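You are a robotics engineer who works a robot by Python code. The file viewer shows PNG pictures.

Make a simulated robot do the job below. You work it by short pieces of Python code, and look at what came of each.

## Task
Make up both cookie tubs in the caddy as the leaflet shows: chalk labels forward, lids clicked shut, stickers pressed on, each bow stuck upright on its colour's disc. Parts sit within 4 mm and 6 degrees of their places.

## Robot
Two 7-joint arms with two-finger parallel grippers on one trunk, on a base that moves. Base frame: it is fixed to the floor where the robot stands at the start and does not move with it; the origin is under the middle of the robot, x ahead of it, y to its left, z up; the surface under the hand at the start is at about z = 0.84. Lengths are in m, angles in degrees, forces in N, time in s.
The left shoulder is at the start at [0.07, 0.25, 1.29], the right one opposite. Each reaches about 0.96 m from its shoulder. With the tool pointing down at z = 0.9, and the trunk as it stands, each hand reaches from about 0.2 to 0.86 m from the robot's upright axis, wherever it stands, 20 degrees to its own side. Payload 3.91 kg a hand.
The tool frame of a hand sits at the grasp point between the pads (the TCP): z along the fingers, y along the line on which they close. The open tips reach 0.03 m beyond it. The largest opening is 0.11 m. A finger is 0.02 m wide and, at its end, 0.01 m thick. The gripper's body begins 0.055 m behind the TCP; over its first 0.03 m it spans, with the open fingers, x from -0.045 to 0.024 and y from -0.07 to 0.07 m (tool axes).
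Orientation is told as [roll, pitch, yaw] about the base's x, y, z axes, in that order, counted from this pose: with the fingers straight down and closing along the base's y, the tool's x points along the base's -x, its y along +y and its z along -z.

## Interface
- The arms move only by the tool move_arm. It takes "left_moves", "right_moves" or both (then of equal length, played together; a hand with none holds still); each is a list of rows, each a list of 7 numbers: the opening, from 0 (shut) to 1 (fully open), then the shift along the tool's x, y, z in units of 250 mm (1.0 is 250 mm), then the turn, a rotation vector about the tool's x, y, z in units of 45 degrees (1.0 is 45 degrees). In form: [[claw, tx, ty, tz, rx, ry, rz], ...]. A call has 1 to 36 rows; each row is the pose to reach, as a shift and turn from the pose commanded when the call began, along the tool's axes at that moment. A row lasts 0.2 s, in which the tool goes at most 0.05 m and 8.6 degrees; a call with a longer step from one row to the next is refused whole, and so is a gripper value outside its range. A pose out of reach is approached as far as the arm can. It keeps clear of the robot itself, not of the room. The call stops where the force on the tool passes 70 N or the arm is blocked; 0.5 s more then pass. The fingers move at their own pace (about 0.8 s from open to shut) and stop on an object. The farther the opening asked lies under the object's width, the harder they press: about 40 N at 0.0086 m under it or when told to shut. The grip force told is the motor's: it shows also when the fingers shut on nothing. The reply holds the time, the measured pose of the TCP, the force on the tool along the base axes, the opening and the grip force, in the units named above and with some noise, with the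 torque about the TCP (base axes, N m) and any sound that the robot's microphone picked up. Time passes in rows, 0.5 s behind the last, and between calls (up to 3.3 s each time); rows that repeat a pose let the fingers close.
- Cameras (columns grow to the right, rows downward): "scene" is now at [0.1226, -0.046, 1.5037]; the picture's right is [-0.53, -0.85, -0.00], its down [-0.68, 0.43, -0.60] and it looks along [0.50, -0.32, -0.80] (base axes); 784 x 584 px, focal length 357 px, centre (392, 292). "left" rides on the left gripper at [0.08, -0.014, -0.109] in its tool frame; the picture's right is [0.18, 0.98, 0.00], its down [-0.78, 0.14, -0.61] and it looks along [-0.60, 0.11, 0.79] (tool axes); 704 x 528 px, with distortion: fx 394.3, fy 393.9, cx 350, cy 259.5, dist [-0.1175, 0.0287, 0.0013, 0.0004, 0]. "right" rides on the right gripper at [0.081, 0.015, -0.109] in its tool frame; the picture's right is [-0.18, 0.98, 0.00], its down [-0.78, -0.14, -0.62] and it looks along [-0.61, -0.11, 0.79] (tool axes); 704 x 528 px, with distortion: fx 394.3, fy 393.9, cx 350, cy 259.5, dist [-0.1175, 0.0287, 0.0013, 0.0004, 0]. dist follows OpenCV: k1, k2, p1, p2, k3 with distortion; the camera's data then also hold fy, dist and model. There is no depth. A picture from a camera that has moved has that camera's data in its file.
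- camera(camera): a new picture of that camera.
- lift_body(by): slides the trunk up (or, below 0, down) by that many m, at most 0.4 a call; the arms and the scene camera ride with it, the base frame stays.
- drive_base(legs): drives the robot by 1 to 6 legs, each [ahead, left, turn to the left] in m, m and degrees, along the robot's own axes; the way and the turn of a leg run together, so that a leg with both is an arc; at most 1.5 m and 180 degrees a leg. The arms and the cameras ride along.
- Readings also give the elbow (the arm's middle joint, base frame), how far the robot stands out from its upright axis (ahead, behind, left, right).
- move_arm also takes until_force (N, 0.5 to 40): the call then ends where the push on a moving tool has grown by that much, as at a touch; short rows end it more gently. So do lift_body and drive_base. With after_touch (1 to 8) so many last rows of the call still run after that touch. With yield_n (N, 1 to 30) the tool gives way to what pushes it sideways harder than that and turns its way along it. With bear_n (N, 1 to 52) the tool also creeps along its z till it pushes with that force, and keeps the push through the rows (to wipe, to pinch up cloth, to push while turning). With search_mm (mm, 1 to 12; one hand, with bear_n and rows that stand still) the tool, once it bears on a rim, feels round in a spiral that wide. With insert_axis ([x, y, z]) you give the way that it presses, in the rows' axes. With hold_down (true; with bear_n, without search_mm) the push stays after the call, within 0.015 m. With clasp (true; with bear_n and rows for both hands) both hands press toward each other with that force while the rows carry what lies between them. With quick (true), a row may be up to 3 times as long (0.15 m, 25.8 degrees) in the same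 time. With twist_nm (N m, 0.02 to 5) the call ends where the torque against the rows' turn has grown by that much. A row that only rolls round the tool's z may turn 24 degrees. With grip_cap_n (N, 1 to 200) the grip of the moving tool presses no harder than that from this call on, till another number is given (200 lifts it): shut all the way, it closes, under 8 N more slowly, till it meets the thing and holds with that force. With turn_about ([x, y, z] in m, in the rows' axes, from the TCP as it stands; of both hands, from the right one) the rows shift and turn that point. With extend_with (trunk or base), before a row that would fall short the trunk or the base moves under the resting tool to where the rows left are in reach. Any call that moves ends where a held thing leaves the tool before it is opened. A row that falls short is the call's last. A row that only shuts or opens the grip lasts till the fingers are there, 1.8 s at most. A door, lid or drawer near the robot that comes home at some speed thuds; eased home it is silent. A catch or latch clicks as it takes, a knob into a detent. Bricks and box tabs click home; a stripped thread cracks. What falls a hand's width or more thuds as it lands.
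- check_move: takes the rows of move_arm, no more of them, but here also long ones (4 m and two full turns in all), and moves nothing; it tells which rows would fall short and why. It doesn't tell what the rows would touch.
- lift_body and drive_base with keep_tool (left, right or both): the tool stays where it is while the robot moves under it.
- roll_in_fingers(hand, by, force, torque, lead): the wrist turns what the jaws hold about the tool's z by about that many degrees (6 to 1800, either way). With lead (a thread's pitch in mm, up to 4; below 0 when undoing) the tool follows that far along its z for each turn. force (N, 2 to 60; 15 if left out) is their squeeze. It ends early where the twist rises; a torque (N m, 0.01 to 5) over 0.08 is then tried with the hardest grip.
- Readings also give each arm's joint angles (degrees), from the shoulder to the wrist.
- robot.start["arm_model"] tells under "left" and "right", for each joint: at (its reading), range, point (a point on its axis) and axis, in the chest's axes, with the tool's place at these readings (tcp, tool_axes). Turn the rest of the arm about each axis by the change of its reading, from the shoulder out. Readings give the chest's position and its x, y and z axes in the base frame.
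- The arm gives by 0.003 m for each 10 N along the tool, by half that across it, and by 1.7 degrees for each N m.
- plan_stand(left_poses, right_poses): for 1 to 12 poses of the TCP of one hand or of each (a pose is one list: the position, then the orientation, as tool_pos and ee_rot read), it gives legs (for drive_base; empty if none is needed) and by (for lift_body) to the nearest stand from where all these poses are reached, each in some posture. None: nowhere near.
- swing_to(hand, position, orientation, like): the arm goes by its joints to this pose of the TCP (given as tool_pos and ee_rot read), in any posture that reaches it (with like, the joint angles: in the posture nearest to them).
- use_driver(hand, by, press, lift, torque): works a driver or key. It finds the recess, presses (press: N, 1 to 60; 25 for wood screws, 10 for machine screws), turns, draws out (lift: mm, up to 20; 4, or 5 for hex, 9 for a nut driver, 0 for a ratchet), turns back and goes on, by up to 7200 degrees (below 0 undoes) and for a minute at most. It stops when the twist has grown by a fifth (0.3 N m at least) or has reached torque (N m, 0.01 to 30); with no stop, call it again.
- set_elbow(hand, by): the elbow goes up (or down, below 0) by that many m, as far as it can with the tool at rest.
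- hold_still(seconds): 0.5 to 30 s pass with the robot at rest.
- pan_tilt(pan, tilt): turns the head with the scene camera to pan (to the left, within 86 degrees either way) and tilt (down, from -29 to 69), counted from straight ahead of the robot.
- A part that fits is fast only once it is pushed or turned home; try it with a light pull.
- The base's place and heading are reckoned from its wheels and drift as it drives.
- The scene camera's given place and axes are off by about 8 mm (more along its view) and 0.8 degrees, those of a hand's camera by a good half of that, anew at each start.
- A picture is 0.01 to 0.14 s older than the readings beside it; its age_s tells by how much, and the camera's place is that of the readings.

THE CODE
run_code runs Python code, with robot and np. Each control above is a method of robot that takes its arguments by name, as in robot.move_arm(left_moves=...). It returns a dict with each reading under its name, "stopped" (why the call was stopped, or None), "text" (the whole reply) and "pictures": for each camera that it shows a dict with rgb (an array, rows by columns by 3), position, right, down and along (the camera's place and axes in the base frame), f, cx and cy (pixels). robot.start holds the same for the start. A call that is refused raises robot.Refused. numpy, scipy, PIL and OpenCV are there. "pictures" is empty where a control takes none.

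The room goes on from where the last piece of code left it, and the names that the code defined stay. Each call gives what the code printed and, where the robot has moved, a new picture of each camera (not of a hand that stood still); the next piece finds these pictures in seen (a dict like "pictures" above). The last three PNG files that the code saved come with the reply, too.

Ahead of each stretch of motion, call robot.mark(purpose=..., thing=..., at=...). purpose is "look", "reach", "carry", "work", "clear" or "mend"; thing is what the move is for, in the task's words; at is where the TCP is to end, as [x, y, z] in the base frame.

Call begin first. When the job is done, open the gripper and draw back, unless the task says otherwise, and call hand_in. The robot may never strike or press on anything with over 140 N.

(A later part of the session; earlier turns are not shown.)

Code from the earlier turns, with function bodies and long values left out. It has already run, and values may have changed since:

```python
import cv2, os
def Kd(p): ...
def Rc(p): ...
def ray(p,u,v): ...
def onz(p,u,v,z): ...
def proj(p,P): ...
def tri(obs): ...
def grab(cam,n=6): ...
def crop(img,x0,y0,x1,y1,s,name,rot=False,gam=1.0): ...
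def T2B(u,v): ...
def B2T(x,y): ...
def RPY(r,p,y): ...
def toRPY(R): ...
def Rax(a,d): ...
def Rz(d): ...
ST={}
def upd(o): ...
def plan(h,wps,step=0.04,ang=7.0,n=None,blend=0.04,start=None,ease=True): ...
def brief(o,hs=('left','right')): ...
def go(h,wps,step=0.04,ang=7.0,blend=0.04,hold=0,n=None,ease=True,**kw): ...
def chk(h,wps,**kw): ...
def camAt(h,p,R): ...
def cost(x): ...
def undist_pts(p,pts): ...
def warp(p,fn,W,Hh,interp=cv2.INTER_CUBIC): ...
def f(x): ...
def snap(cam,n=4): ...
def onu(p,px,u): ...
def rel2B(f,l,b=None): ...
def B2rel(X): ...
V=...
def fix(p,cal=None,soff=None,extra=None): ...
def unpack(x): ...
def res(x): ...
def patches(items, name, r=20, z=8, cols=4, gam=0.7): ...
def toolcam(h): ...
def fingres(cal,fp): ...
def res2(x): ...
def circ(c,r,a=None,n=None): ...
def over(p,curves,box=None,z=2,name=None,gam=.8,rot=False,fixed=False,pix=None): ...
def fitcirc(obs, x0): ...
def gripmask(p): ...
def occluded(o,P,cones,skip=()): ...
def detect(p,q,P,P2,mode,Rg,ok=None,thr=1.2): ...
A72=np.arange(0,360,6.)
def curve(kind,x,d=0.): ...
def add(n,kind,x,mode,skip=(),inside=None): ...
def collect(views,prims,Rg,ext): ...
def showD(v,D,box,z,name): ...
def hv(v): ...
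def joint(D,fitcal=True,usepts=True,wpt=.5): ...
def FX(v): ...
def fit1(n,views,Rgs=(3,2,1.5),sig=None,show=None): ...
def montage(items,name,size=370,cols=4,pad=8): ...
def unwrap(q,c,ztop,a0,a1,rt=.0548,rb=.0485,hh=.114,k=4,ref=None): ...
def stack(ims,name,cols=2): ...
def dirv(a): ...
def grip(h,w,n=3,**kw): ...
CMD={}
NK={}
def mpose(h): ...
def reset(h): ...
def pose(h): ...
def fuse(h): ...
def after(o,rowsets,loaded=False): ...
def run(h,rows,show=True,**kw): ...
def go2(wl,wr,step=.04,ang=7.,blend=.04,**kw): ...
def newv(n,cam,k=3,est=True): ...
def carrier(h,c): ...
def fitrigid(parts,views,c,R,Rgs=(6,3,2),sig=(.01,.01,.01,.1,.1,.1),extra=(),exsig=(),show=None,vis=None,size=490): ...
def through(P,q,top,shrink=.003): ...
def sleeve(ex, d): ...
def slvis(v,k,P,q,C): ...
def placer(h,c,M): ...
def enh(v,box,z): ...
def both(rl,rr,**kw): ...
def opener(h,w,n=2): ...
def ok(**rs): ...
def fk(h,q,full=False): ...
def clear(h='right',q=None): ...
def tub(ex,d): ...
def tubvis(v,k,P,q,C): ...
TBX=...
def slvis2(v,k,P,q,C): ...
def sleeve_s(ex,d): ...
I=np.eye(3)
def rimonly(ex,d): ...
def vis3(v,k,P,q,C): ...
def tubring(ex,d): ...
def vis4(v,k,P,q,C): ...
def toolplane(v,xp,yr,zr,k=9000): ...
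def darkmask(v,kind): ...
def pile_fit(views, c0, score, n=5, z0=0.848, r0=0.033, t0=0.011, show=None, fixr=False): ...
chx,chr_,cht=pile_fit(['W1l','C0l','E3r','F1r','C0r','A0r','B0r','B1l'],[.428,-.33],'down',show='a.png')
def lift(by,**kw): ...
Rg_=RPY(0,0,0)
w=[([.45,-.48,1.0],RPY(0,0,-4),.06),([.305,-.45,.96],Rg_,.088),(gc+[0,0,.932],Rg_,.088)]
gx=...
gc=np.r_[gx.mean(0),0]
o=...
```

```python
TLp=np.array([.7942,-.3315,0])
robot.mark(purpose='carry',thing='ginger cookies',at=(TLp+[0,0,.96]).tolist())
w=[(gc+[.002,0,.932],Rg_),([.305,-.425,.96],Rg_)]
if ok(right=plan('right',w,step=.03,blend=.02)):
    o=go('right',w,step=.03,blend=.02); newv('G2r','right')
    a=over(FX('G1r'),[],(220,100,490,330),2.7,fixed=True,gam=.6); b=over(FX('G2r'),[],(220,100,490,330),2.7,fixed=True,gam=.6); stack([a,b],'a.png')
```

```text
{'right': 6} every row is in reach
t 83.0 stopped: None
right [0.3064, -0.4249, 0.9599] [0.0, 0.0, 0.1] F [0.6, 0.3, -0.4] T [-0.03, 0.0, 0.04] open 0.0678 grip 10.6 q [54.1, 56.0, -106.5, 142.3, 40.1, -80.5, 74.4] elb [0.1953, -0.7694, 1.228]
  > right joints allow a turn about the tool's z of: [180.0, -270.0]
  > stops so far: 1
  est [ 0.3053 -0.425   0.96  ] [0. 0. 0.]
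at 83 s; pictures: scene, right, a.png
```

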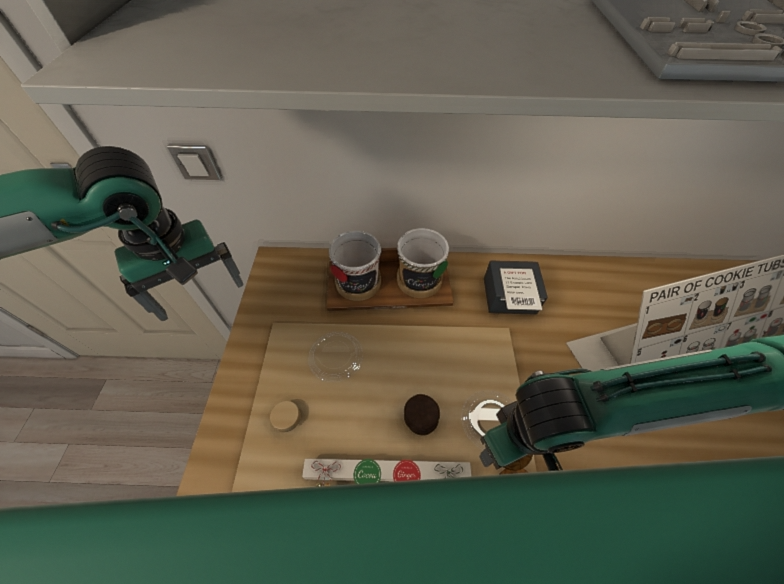

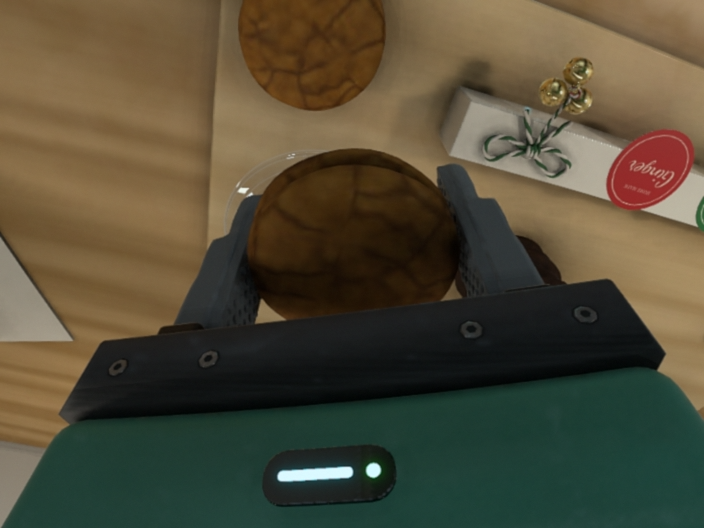

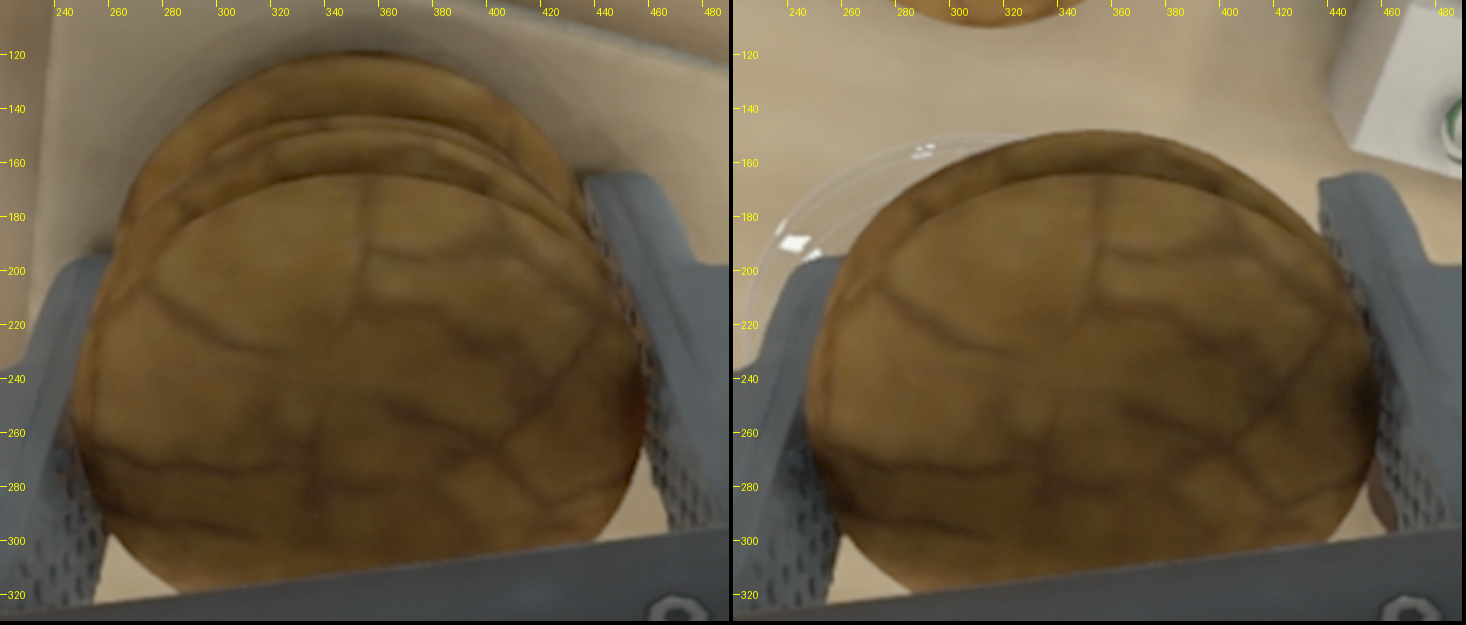

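```python
gx3,_,_=pile_fit(['G2r'],gc[:2],'edge',n=3,r0=.034,t0=.01,fixr=True,show='b.png')
g3=np.r_[gx3.mean(0),0]
if np.linalg.norm(g3-gc)<.003:
    tp=(gc+g3)/2+[0,0,.9095]
    robot.mark(purpose='mend',thing='ginger cookies',at=tp.tolist())
    o=go('right',[(tp+[.003,0,.025],Rg_),(tp,Rg_)],step=.03,blend=.02,show=False)
    o=grip('right',.078,2); newv('G3r','right')
    gx,gr,gt=pile_fit(['G3r'],gc[:2],'edge',r0=.034,t0=.01,fixr=True,show='a.png')
```

```text
mean [ 0.2504 -0.4342] r 0.033996188114505776 t 0.009356364245731436 
 [[-0.0, 0.0], [0.0, 0.0], [0.0, -0.0]]
t 85.2 stopped: None
right [0.2489, -0.4348, 0.9078] [0.0, 0.1, 0.1] F [-0.5, -0.1, -0.2] T [-0.01, 0.01, 0.0] open 0.0776 grip 0.1 q [46.1, 59.7, -113.0, 140.0, 26.3, -74.5, 75.5] elb [0.1481, -0.7733, 1.2132]
  > right joints allow a turn about the tool's z of: [110.0, -270.0]
  > stops so far: 1
  est [ 0.249  -0.4342  0.909 ] [-0.  0.  0.]
mean [ 0.2479 -0.4343] r 0.03400096540072148 t 0.010131456708563375 
 [[1.0, -0.2], [-1.4, -0.1], [0.2, -0.1], [-0.1, 0.3], [0.3, 0.1]]
at 85 s; pictures: scene, right, b.png, a.png
```

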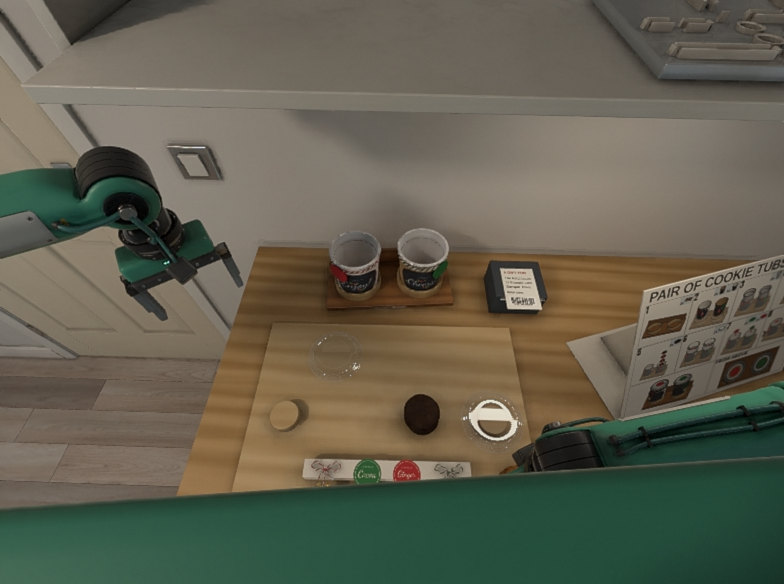

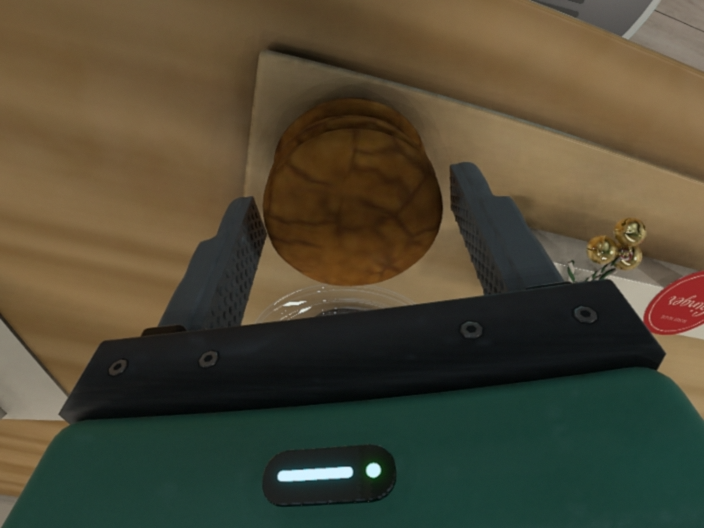

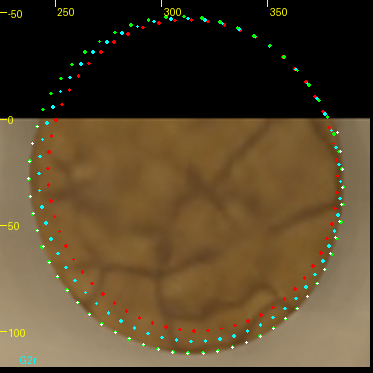

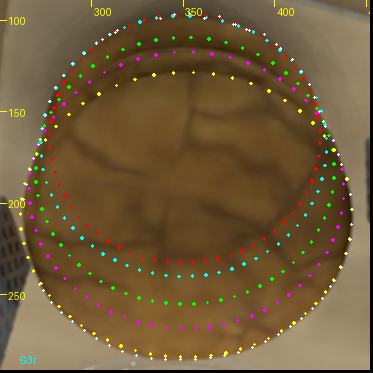

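```python
robot.mark(purpose='reach',thing='ginger cookies',at=CMD['right'][0].tolist())
o=grip('right',0,1,grip_cap_n=12); newv('G4r','right')
robot.mark(purpose='carry',thing='ginger cookies',at=(TLp+[0,0,.96]).tolist())
w=[(gc+[.004,0,.933],Rg_),(gc+[.02,.002,.945],Rg_)]
if ok(right=plan('right',w,step=.02,blend=.01)):
    o=go('right',w,step=.02,blend=.01); newv('G5r','right')
    a=over(FX('G4r'),[],(220,60,490,330),2.7,fixed=True,gam=.6); b=over(FX('G5r'),[],(220,60,490,330),2.7,fixed=True,gam=.6); stack([a,b],'a.png')
```

```text
t 86.4 stopped: None
right [0.2476, -0.4342, 0.9081] [-0.1, 0.1, 0.1] F [0.4, -0.5, 0.5] T [0.02, 0.02, -0.03] open 0.0683 grip 8.2 q [45.9, 59.7, -113.0, 139.9, 26.1, -74.5, 75.5] elb [0.1467, -0.7696, 1.2173]
  > right joints allow a turn about the tool's z of: [110.0, -270.0]
  > stops so far: 1
  est [ 0.2486 -0.4342  0.9087] [-0.   0.1  0.1]
{'right': 4} every row is in reach
t 87.5 stopped: None
right [0.2674, -0.4328, 0.9462] [-0.1, 0.1, 0.1] F [0.2, -0.2, -0.8] T [-0.03, 0.04, 0.02] open 0.0683 grip 8.3 q [49.7, 59.7, -109.6, 143.8, 32.7, -78.7, 74.7] elb [0.1573, -0.7767, 1.2245]
  > right joints allow a turn about the tool's z of: [110.0, -270.0]
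  > stops so far: 1
  est [ 0.2677 -0.4321  0.9453] [-0.  0.  0.]
at 88 s; pictures: scene, right, a.png
```

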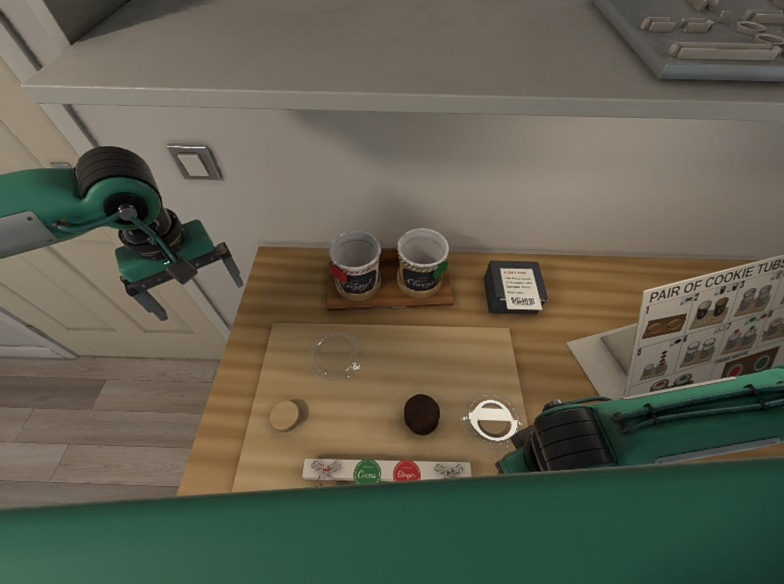

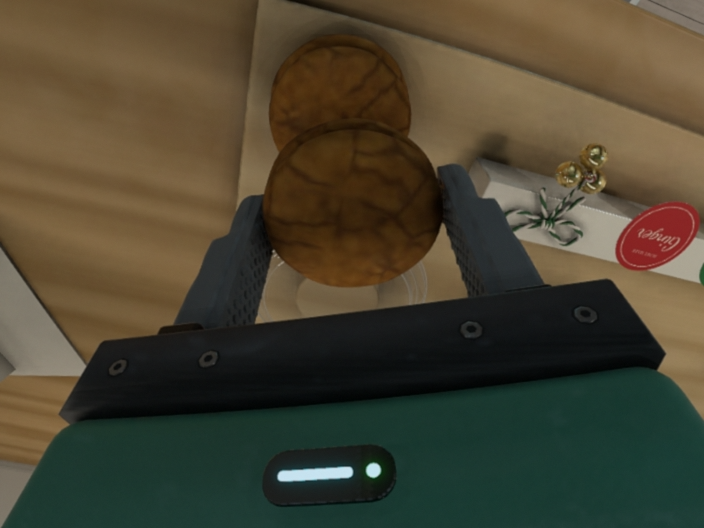

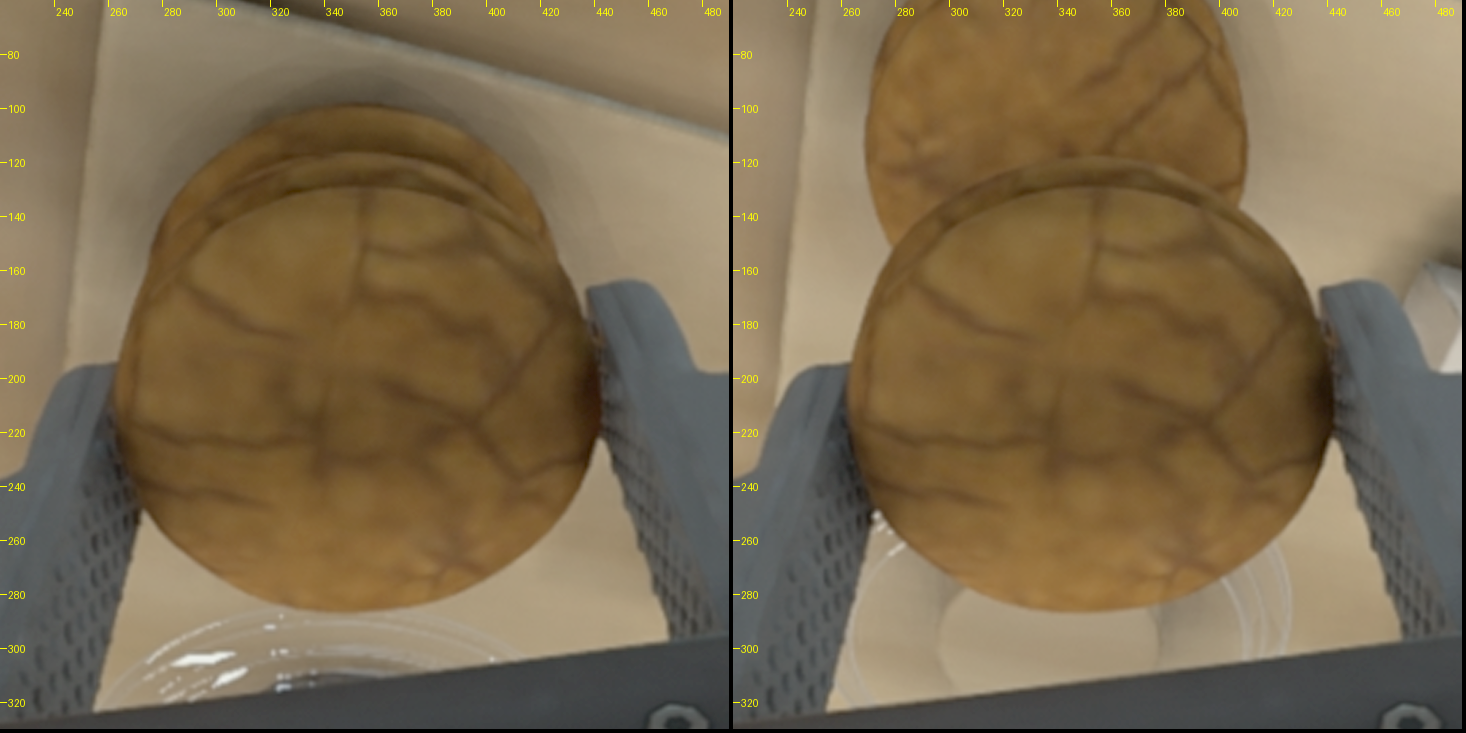

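```python
w=[([.40,-.41,1.0],Rg_),([.66,-.35,1.04],Rg_),(TLp+[0,0,1.04],Rg_),(TLp+[0,0,1.022],Rg_)]
if ok(right=plan('right',w+[(TLp+[0,0,.93],Rg_)])):
    o=go('right',w,blend=.03); print(clear()); newv('G6r','right'); newv('G6s','scene')
    m=np.int32(proj(fix(toolcam('right')),np.concatenate([circ([0,0,z],.037) for z in(.01,.03)])))
    V['G6r']['mask']=[cv2.convexHull(m)[:,0]]
    def tubvis2(v,k,P,q,C):
        if k==0: return np.ones(len(P),bool)&(((P-C[0][0].mean(0))[:,:2]@(q['position']-C[0][0].mean(0))[:2])<.0025)
        return tubvis(v,k,P,q,C)
    tL,_,_=fitrigid(tub,['G6r'],TLp+[0,0,.9825],I,extra=TBX,exsig=[1e-5]*7,sig=(.01,.01,.001,.005,.005,1e-4),vis=tubvis2,Rgs=(7,4,2),show='a.png',size=800)
```

```text
{'right': 19} every row is in reach
t 91.8 stopped: None
right [0.7926, -0.3315, 1.0236] [-0.1, 0.0, 0.1] F [0.5, -0.7, -0.3] T [-0.01, 0.0, -0.01] open 0.0683 grip 8.2 q [73.8, 3.3, -86.9, 58.8, 74.7, -83.3, 36.4] elb [0.4793, -0.5363, 1.2624]
  > right joints allow a turn about the tool's z of: [140.0, -200.0]
  > stops so far: 1
  est [ 0.7938 -0.3315  1.0224] [-0. -0.  0.]
(np.float64(0.255), np.float64(0.12))
c [ 0.7954 -0.3308  0.9806] axis [-0.0011  0.0013  1.    ] heading 0.0 ex [-0.0009  0.0578  0.0502 -0.124   0.042  -0.0018  0.0524] sd mm/deg [0.1 0.1 0.2] [0.1 0.2 0. ] [0. 0. 0. 0. 0. 0. 0.] cost 38.2 [('G6r', 0, 12), ('G6r', 1, 12), ('G6r', 2, 13), ('G6r', 3, 19)]
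at 92 s; pictures: scene, right, a.png
```

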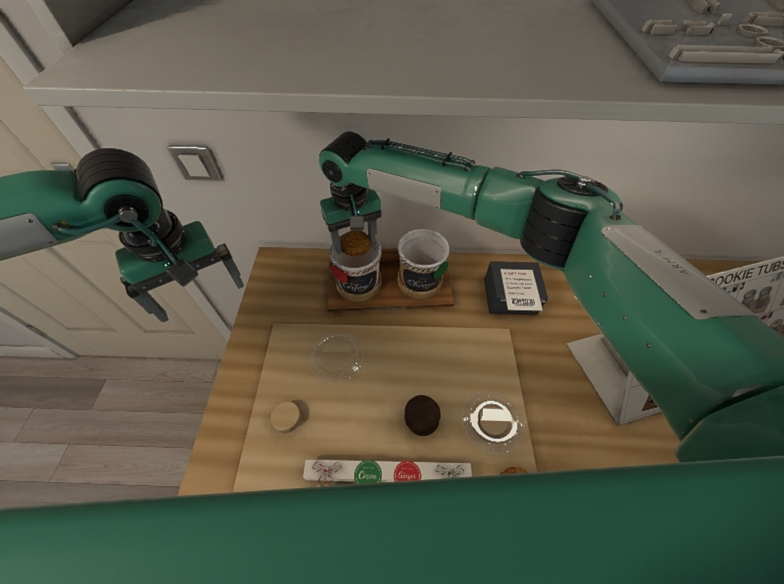

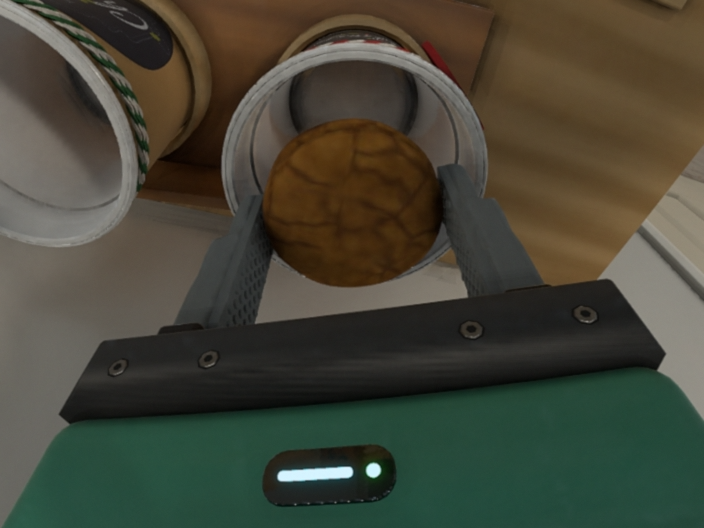

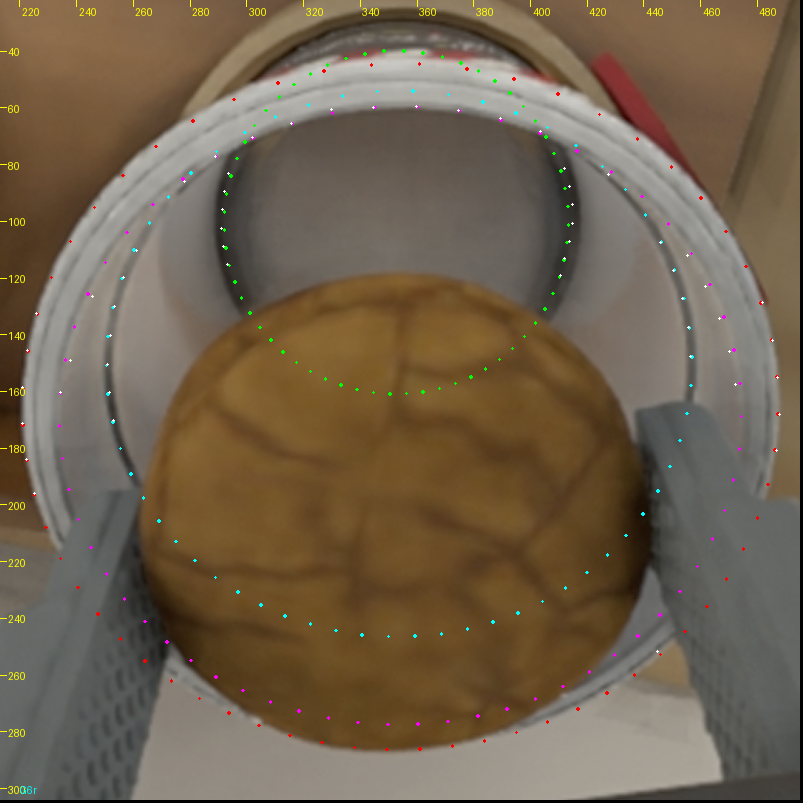

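```python
TLp=np.r_[tL[:2],0]
robot.mark(purpose='carry',thing='ginger cookies',at=(TLp+[0,0,.95]).tolist())
o=go('right',[(TLp+[0,0,1.008],Rg_),(TLp+[0,0,.935],Rg_)],step=.008,blend=.004,until_force=3)
newv('G7r','right',est=False); newv('G7s','scene')
a=over(FX('G7s'),[],(310,170,470,320),4.6,fixed=True); b=over(FX('G7r'),[],(170,40,540,340),2.2,fixed=True); stack([a,b],'a.png')
```

```text
(pose reset; off by [ 0.0012 -0.0006  0.0472] 0.2 )
t 94.4 stopped: stopped in row 8 (right hand): the force on the tool changed by as much as was asked; the commanded pose now lies on the row's line, as far along as the tool got
right [0.7966, -0.3314, 0.9822] [-0.1, 0.1, 0.1] F [-0.5, 0.5, -0.7] T [0.01, 0.01, 0.0] open 0.0683 grip 8.7 q [71.8, 1.5, -89.2, 54.5, 74.6, -79.6, 34.7] elb [0.4807, -0.5214, 1.2449]
  > right joints allow a turn about the tool's z of: [140.0, -200.0]
  > stops so far: 1
  > stopped in row 8 (right hand): the force on the tool changed by as much as was asked; the commanded pose now lies on the row's line, as far along as the tool got
  est [ 0.7966 -0.3314  0.9822] [-0.1  0.1  0.1]
at 94 s; pictures: scene, right, a.png
```

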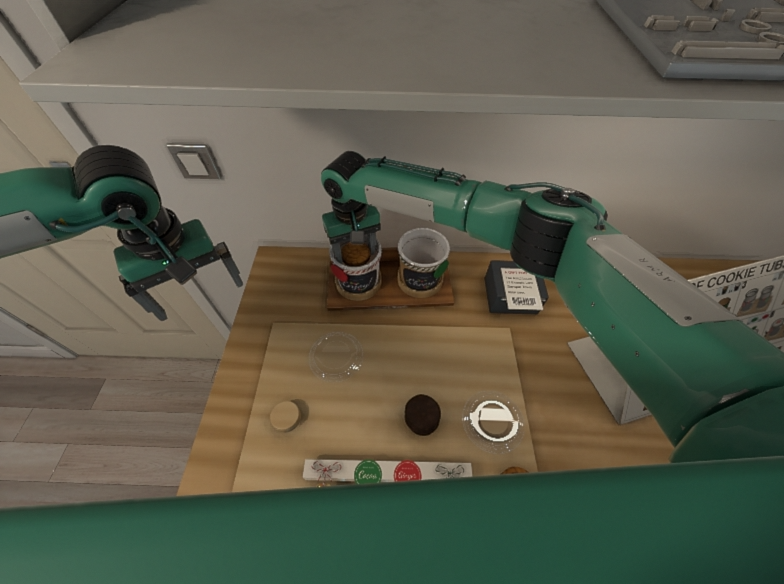

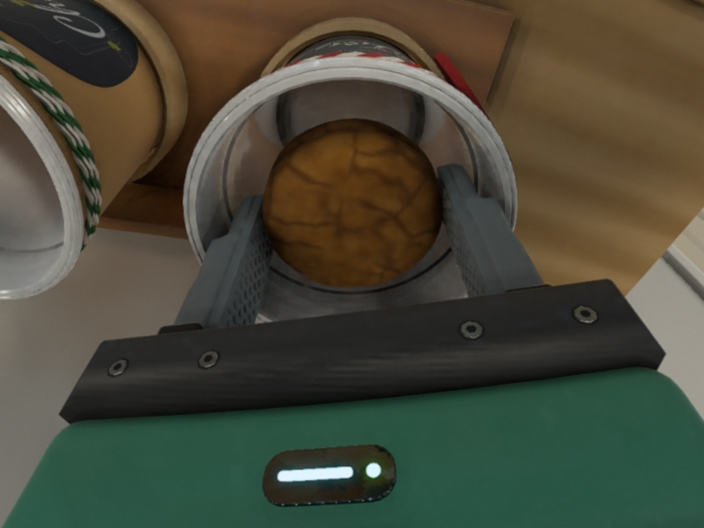

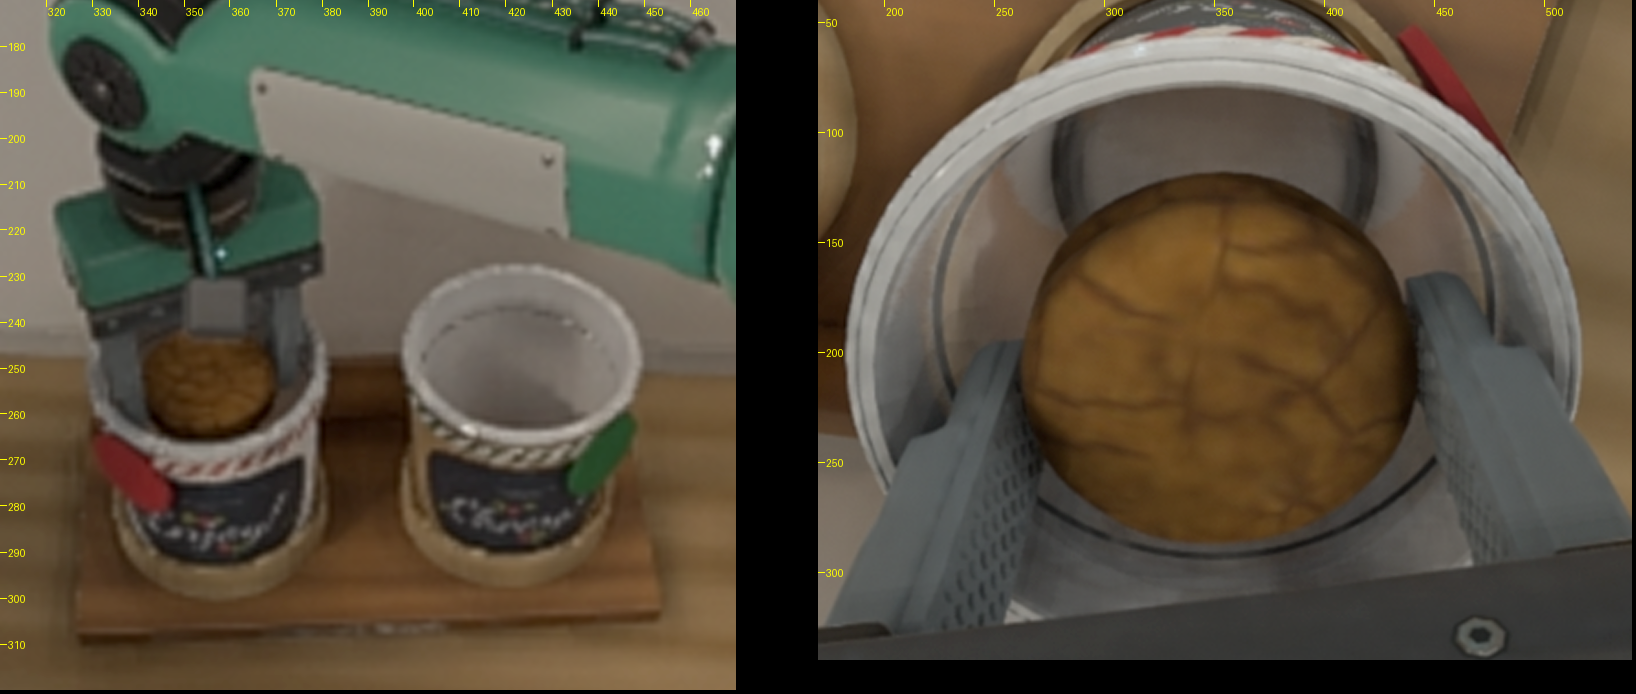

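```python
V['G7r']['mask']=V['G6r']['mask']; V['G7r'].pop('_m',None)
t7,M7,_=fitrigid(tub,['G7r'],TLp+[0,0,.981],I,extra=TBX,exsig=[1e-5]*7,sig=(.01,.01,.003,.02,.02,1e-4),vis=tubvis2,Rgs=(7,4,2))
d=t7-V['G7r']['tp']; print('tub minus TCP',d)
if np.hypot(*d[:2])<.0035:
    p,R=pose('right'); rows=plan('right',[(p+[d[0]+.0005,d[1],.0008],R)],n=1); rows+=[rows[-1]]+[[.072/.11]+rows[-1][1:]]*3
    o=run('right',rows); newv('G8r','right')
    over(V['G8r'],[circ(t7-[0,0,.121-z],.034) for z in(.005,.015)],(170,40,540,340),3,'a.png')
```

```text
c [ 0.7943 -0.332   0.9797] axis [-0.0058 -0.0102  0.9999] heading -0.0 ex [-0.0009  0.0578  0.0502 -0.124   0.042  -0.0018  0.0524] sd mm/deg [0.1 0.1 0.2] [0.1 0.2 0. ] [0. 0. 0. 0. 0. 0. 0.] cost 11.1 [('G7r', 0, 8), ('G7r', 1, 9), ('G7r', 2, 5), ('G7r', 3, 15)]
tub minus TCP [-0.0023 -0.0006 -0.0025]
t 95.9 stopped: None
right [0.7931, -0.3301, 0.982] [-0.2, 0.1, 0.1] F [0.0, -0.9, 0.6] T [0.02, 0.0, 0.0] open 0.0722 grip 0.0 q [71.8, 1.8, -89.2, 55.0, 74.5, -79.8, 35.0] elb [0.4809, -0.5218, 1.2461]
  > right joints allow a turn about the tool's z of: [140.0, -200.0]
  > stops so far: 1
  est [ 0.794  -0.3311  0.9825] [-0.2  0.1  0.1]
at 96 s; pictures: scene, right, a.png
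```

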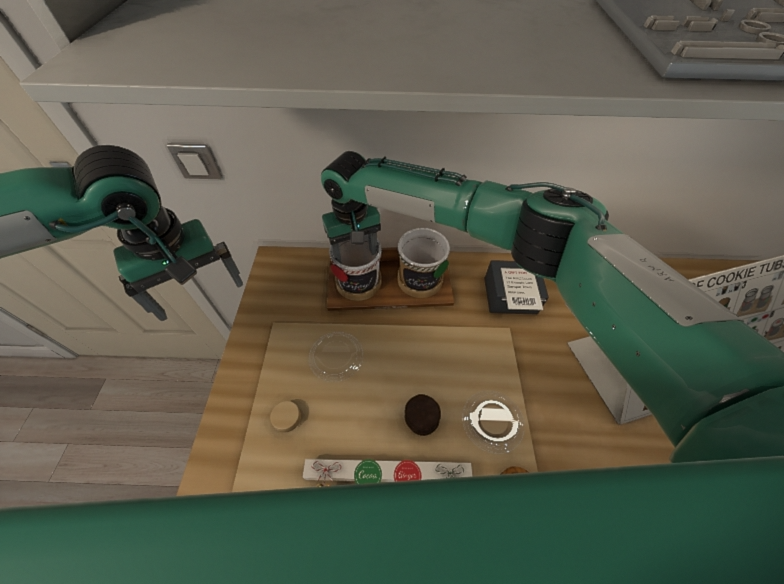

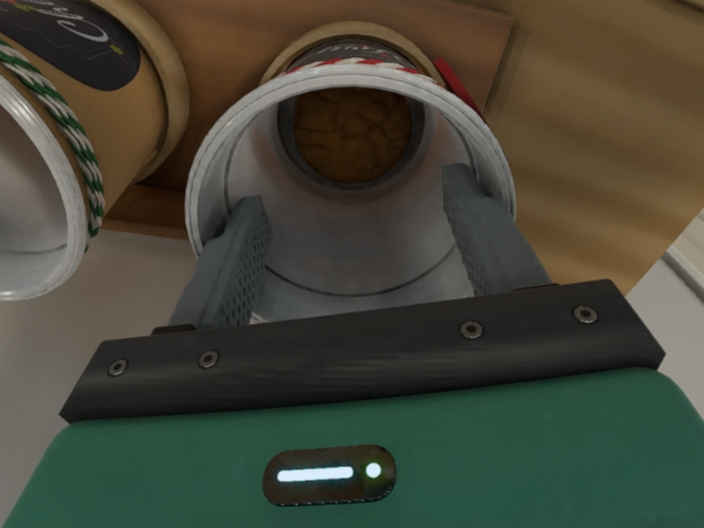

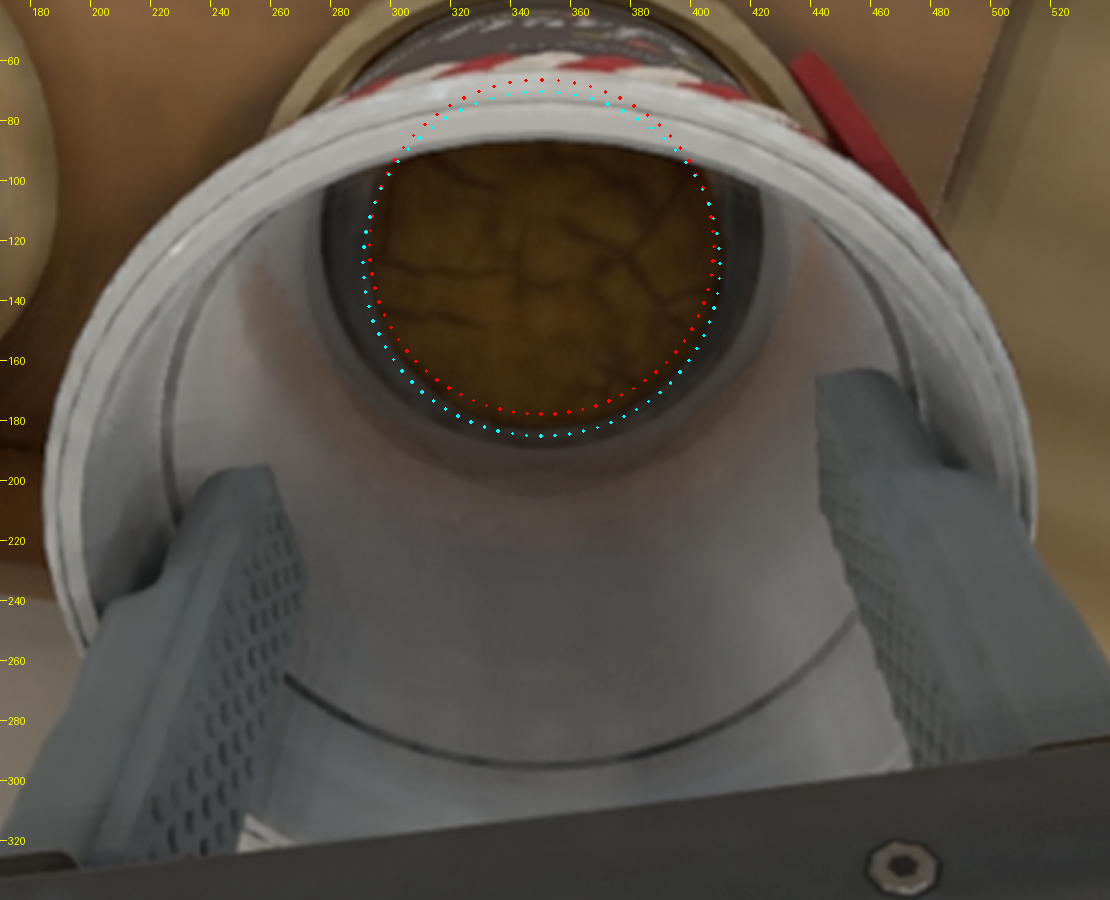

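```python
def cookie_fit(v,c,z,mask_fn=None,show=None):
    parts=lambda ex,d:[(circ([0,0,0],.034,A72+d),'edge')]
    return fitrigid(parts,[v],[c[0],c[1],z],I,sig=(.005,.005,.0005,1e-4,1e-4,1e-4),Rgs=(7,4,3),vis=mask_fn,show=show)[0]
gq=np.array([.2483,-.4343,0]); p,R=pose('right')
w=[(p+[0,0,.055],Rg_,.072),([.66,-.35,1.035],Rg_,.084),([.42,-.41,.99],Rg_),([.30,-.428,.955],Rg_),(gq+[0,0,.925],Rg_),(gq+[0,0,.8795],Rg_)]
if ok(right=plan('right',w,blend=.025)):
    robot.mark(purpose='reach',thing='ginger cookies',at=(gq+[0,0,.8795]).tolist())
    o=go('right',w[:-1]+[(gq+[0,0,.915],Rg_)],blend=.025); newv('H0r','right')
    gx3,_,_=pile_fit(['H0r'],gq[:2],'edge',n=3,r0=.034,t0=.01,fixr=True,show='b.png')
    gq=np.r_[gx3.mean(0),0]
    if np.linalg.norm(gq[:2]-[.2483,-.4343])<.004:
        o=go('right',[(gq+[0,0,.8795],Rg_,.08)],step=.02,show=False)
        o=grip('right',0,1,grip_cap_n=16); newv('H1r','right')
        robot.mark(purpose='carry',thing='ginger cookies',at=(TLp+[0,0,.983]).tolist())
        o=go('right',[(gq+[.002,0,.925],Rg_),(gq+[.02,.002,.945],Rg_)],step=.025,blend=.01); newv('H2r','right')
        a=over(FX('H1r'),[],(220,30,490,330),2.7,fixed=True,gam=.6); b=over(FX('H2r'),[],(220,30,490,330),2.7,fixed=True,gam=.6); stack([a,b],'a.png')
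```

```text
{'right': 19} every row is in reach
t 100.6 stopped: None
right [0.2499, -0.4338, 0.9128] [0.2, -0.2, -0.4] F [-0.4, 0.7, -0.1] T [0.02, 0.01, -0.01] open 0.0839 grip 0.0 q [46.6, 60.1, -112.9, 140.8, 26.6, -74.6, 76.0] elb [0.1524, -0.772, 1.2157]
  > right joints allow a turn about the tool's z of: [200.0, -270.0]
  > stops so far: 1
  est [ 0.2488 -0.4341  0.9143] [ 0.1 -0.1 -0.1]
mean [ 0.2482 -0.4356] r 0.034000689331542766 t 0.010200759242664585 
 [[0.8, 1.0], [-2.3, -0.5], [1.5, -0.5]]
t 103.1 stopped: None
right [0.2483, -0.4339, 0.8781] [0.0, 0.1, 0.0] F [0.3, -0.4, 4.3] T [-0.09, -0.02, 0.0] open 0.0664 grip 14.3 q [43.8, 58.3, -113.2, 135.8, 24.3, -71.8, 75.6] elb [0.1503, -0.7669, 1.2004]
  > right joints allow a turn about the tool's z of: [200.0, -270.0]
  > stops so far: 1
  est [ 0.2482 -0.4356  0.8795] [-0.  0. -0.]
t 104.5 stopped: None
right [0.2671, -0.4318, 0.9426] [0.1, 0.1, 0.0] F [0.3, 0.4, -0.6] T [0.01, -0.01, -0.01] open 0.0664 grip 14.8 q [49.5, 59.8, -109.6, 143.4, 32.5, -78.1, 74.6] elb [0.1589, -0.7729, 1.2256]
  > right joints allow a turn about the tool's z of: [110.0, -270.0]
  > stops so far: 1
  est [ 0.2679 -0.4332  0.9444] [ 0.  0. -0.]
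at 105 s; pictures: scene, right, b.png, a.png
```

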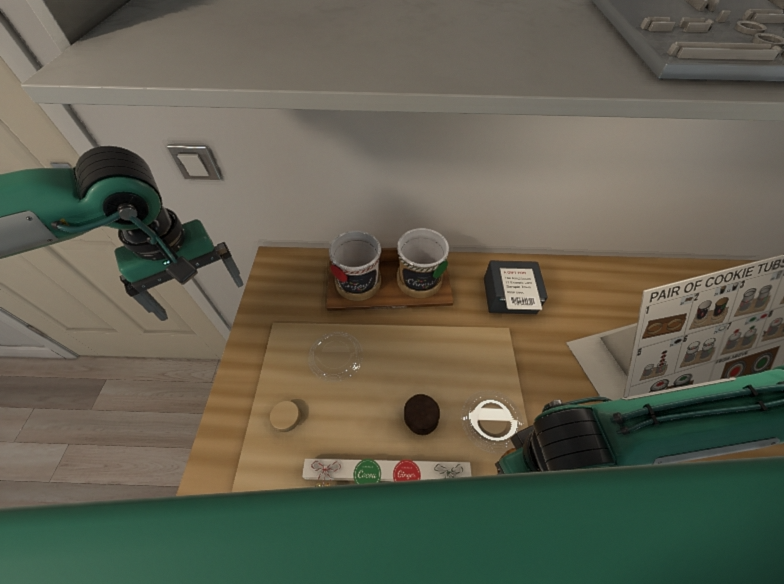

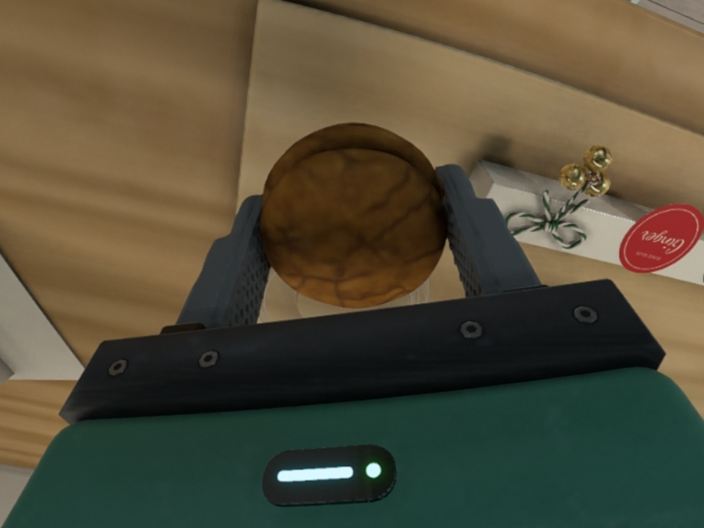

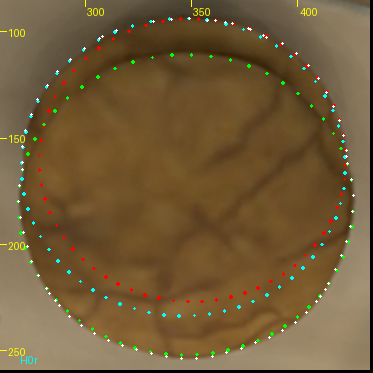

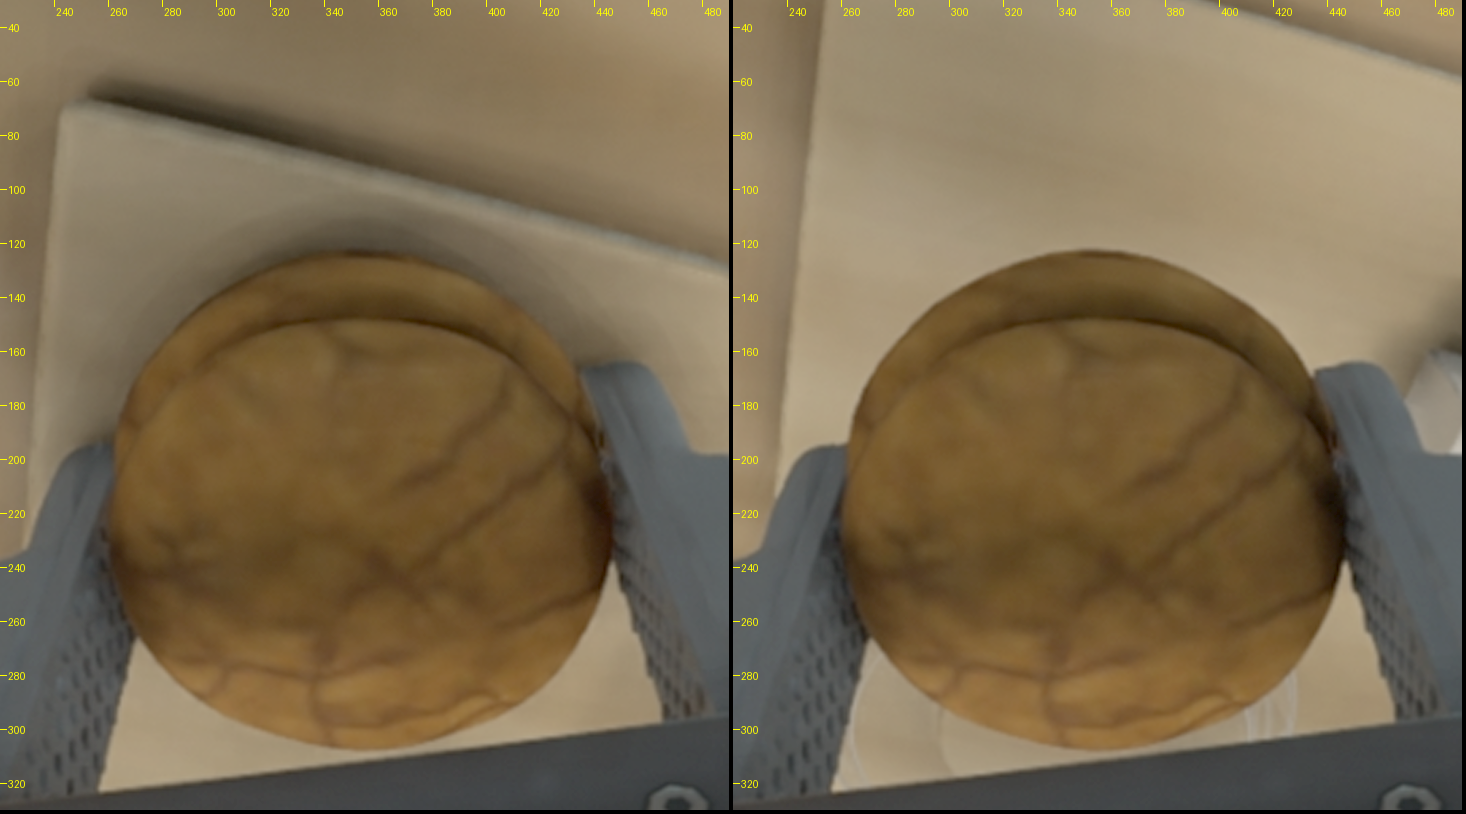

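```python
def deliver(T,name,tag,R):
    w=[([.40,-.41,1.0],R)] if CMD['right'][0][0]<.35 else []
    p=CMD['right'][0]; d=(T-p)[:2]; d/=np.linalg.norm(d)
    w+=[(T+np.r_[-d*.12,1.04],R),(T+[0,0,1.04],R),(T+[0,0,1.02],R)]
    if not ok(right=plan('right',w,blend=.03)): return
    o=go('right',w,blend=.03); newv(tag,'right'); print(clear())
    m=np.int32(proj(fix(toolcam('right')),np.concatenate([circ([0,0,z],.037) for z in(.0,.03)])))
    V[tag]['mask']=[cv2.convexHull(m)[:,0]]
    def vis(v,k,P,q,C): return np.zeros(len(P),bool) if k==2 else tubvis2(v,k,P,q,C)
    t,_,_=fitrigid(tub,[tag],T+[0,0,.981],I,extra=TBX,exsig=[1e-5]*7,sig=(.01,.01,.001,.002,.002,1e-4),vis=vis,Rgs=(7,4,2),show='a.png',size=700)
    return t
robot.mark(purpose='carry',thing='ginger cookies',at=(TLp+[0,0,.984]).tolist())
t=deliver(np.array([.7948,-.331,0]),'ginger','H3r',Rg_)
if t is not None and np.linalg.norm(t[:2]-[.7948,-.331])<.004:
    o=go('right',[([t[0],t[1],1.008],Rg_),([t[0],t[1],.9835],Rg_)],step=.01,blend=.004,until_force=4)
    newv('H4r','right')
```

```text
{'right': 16} every row is in reach
t 108.8 stopped: None
right [0.7934, -0.3311, 1.0217] [0.1, -0.3, 0.0] F [-0.1, -0.4, -0.1] T [0.03, -0.02, 0.04] open 0.0664 grip 14.6 q [73.8, 3.3, -87.2, 58.8, 74.9, -82.7, 36.7] elb [0.4795, -0.5321, 1.2624]
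  > right joints allow a turn about the tool's z of: [140.0, -200.0]
  > stops so far: 1
  est [ 0.7945 -0.331   1.0204] [ 0.  -0.1  0. ]
(np.float64(0.252), np.float64(0.124))
c [ 0.7953 -0.3321  0.9808] axis [-0.0005 -0.0009  1.    ] heading -0.0 ex [-0.0009  0.0578  0.0502 -0.124   0.042  -0.0018  0.0524] sd mm/deg [0.1 0.1 0.2] [0.1 0.1 0. ] [0. 0. 0. 0. 0. 0. 0.] cost 17.4 [('H3r', 0, 12), ('H3r', 1, 13), ('H3r', 3, 19)]
t 110.7 stopped: None
right [0.7944, -0.3302, 0.9837] [0.1, -0.4, 0.0] F [0.4, -0.7, -0.6] T [0.0, -0.01, 0.02] open 0.0664 grip 14.7 q [71.0, 1.9, -87.7, 55.1, 73.2, -80.0, 34.9] elb [0.4793, -0.5222, 1.2426]
  > right joints allow a turn about the tool's z of: [140.0, -200.0]
  > stops so far: 1
  est [ 0.7951 -0.3316  0.9836] [ 0.  -0.1  0. ]
at 111 s; pictures: scene, right, a.png
```

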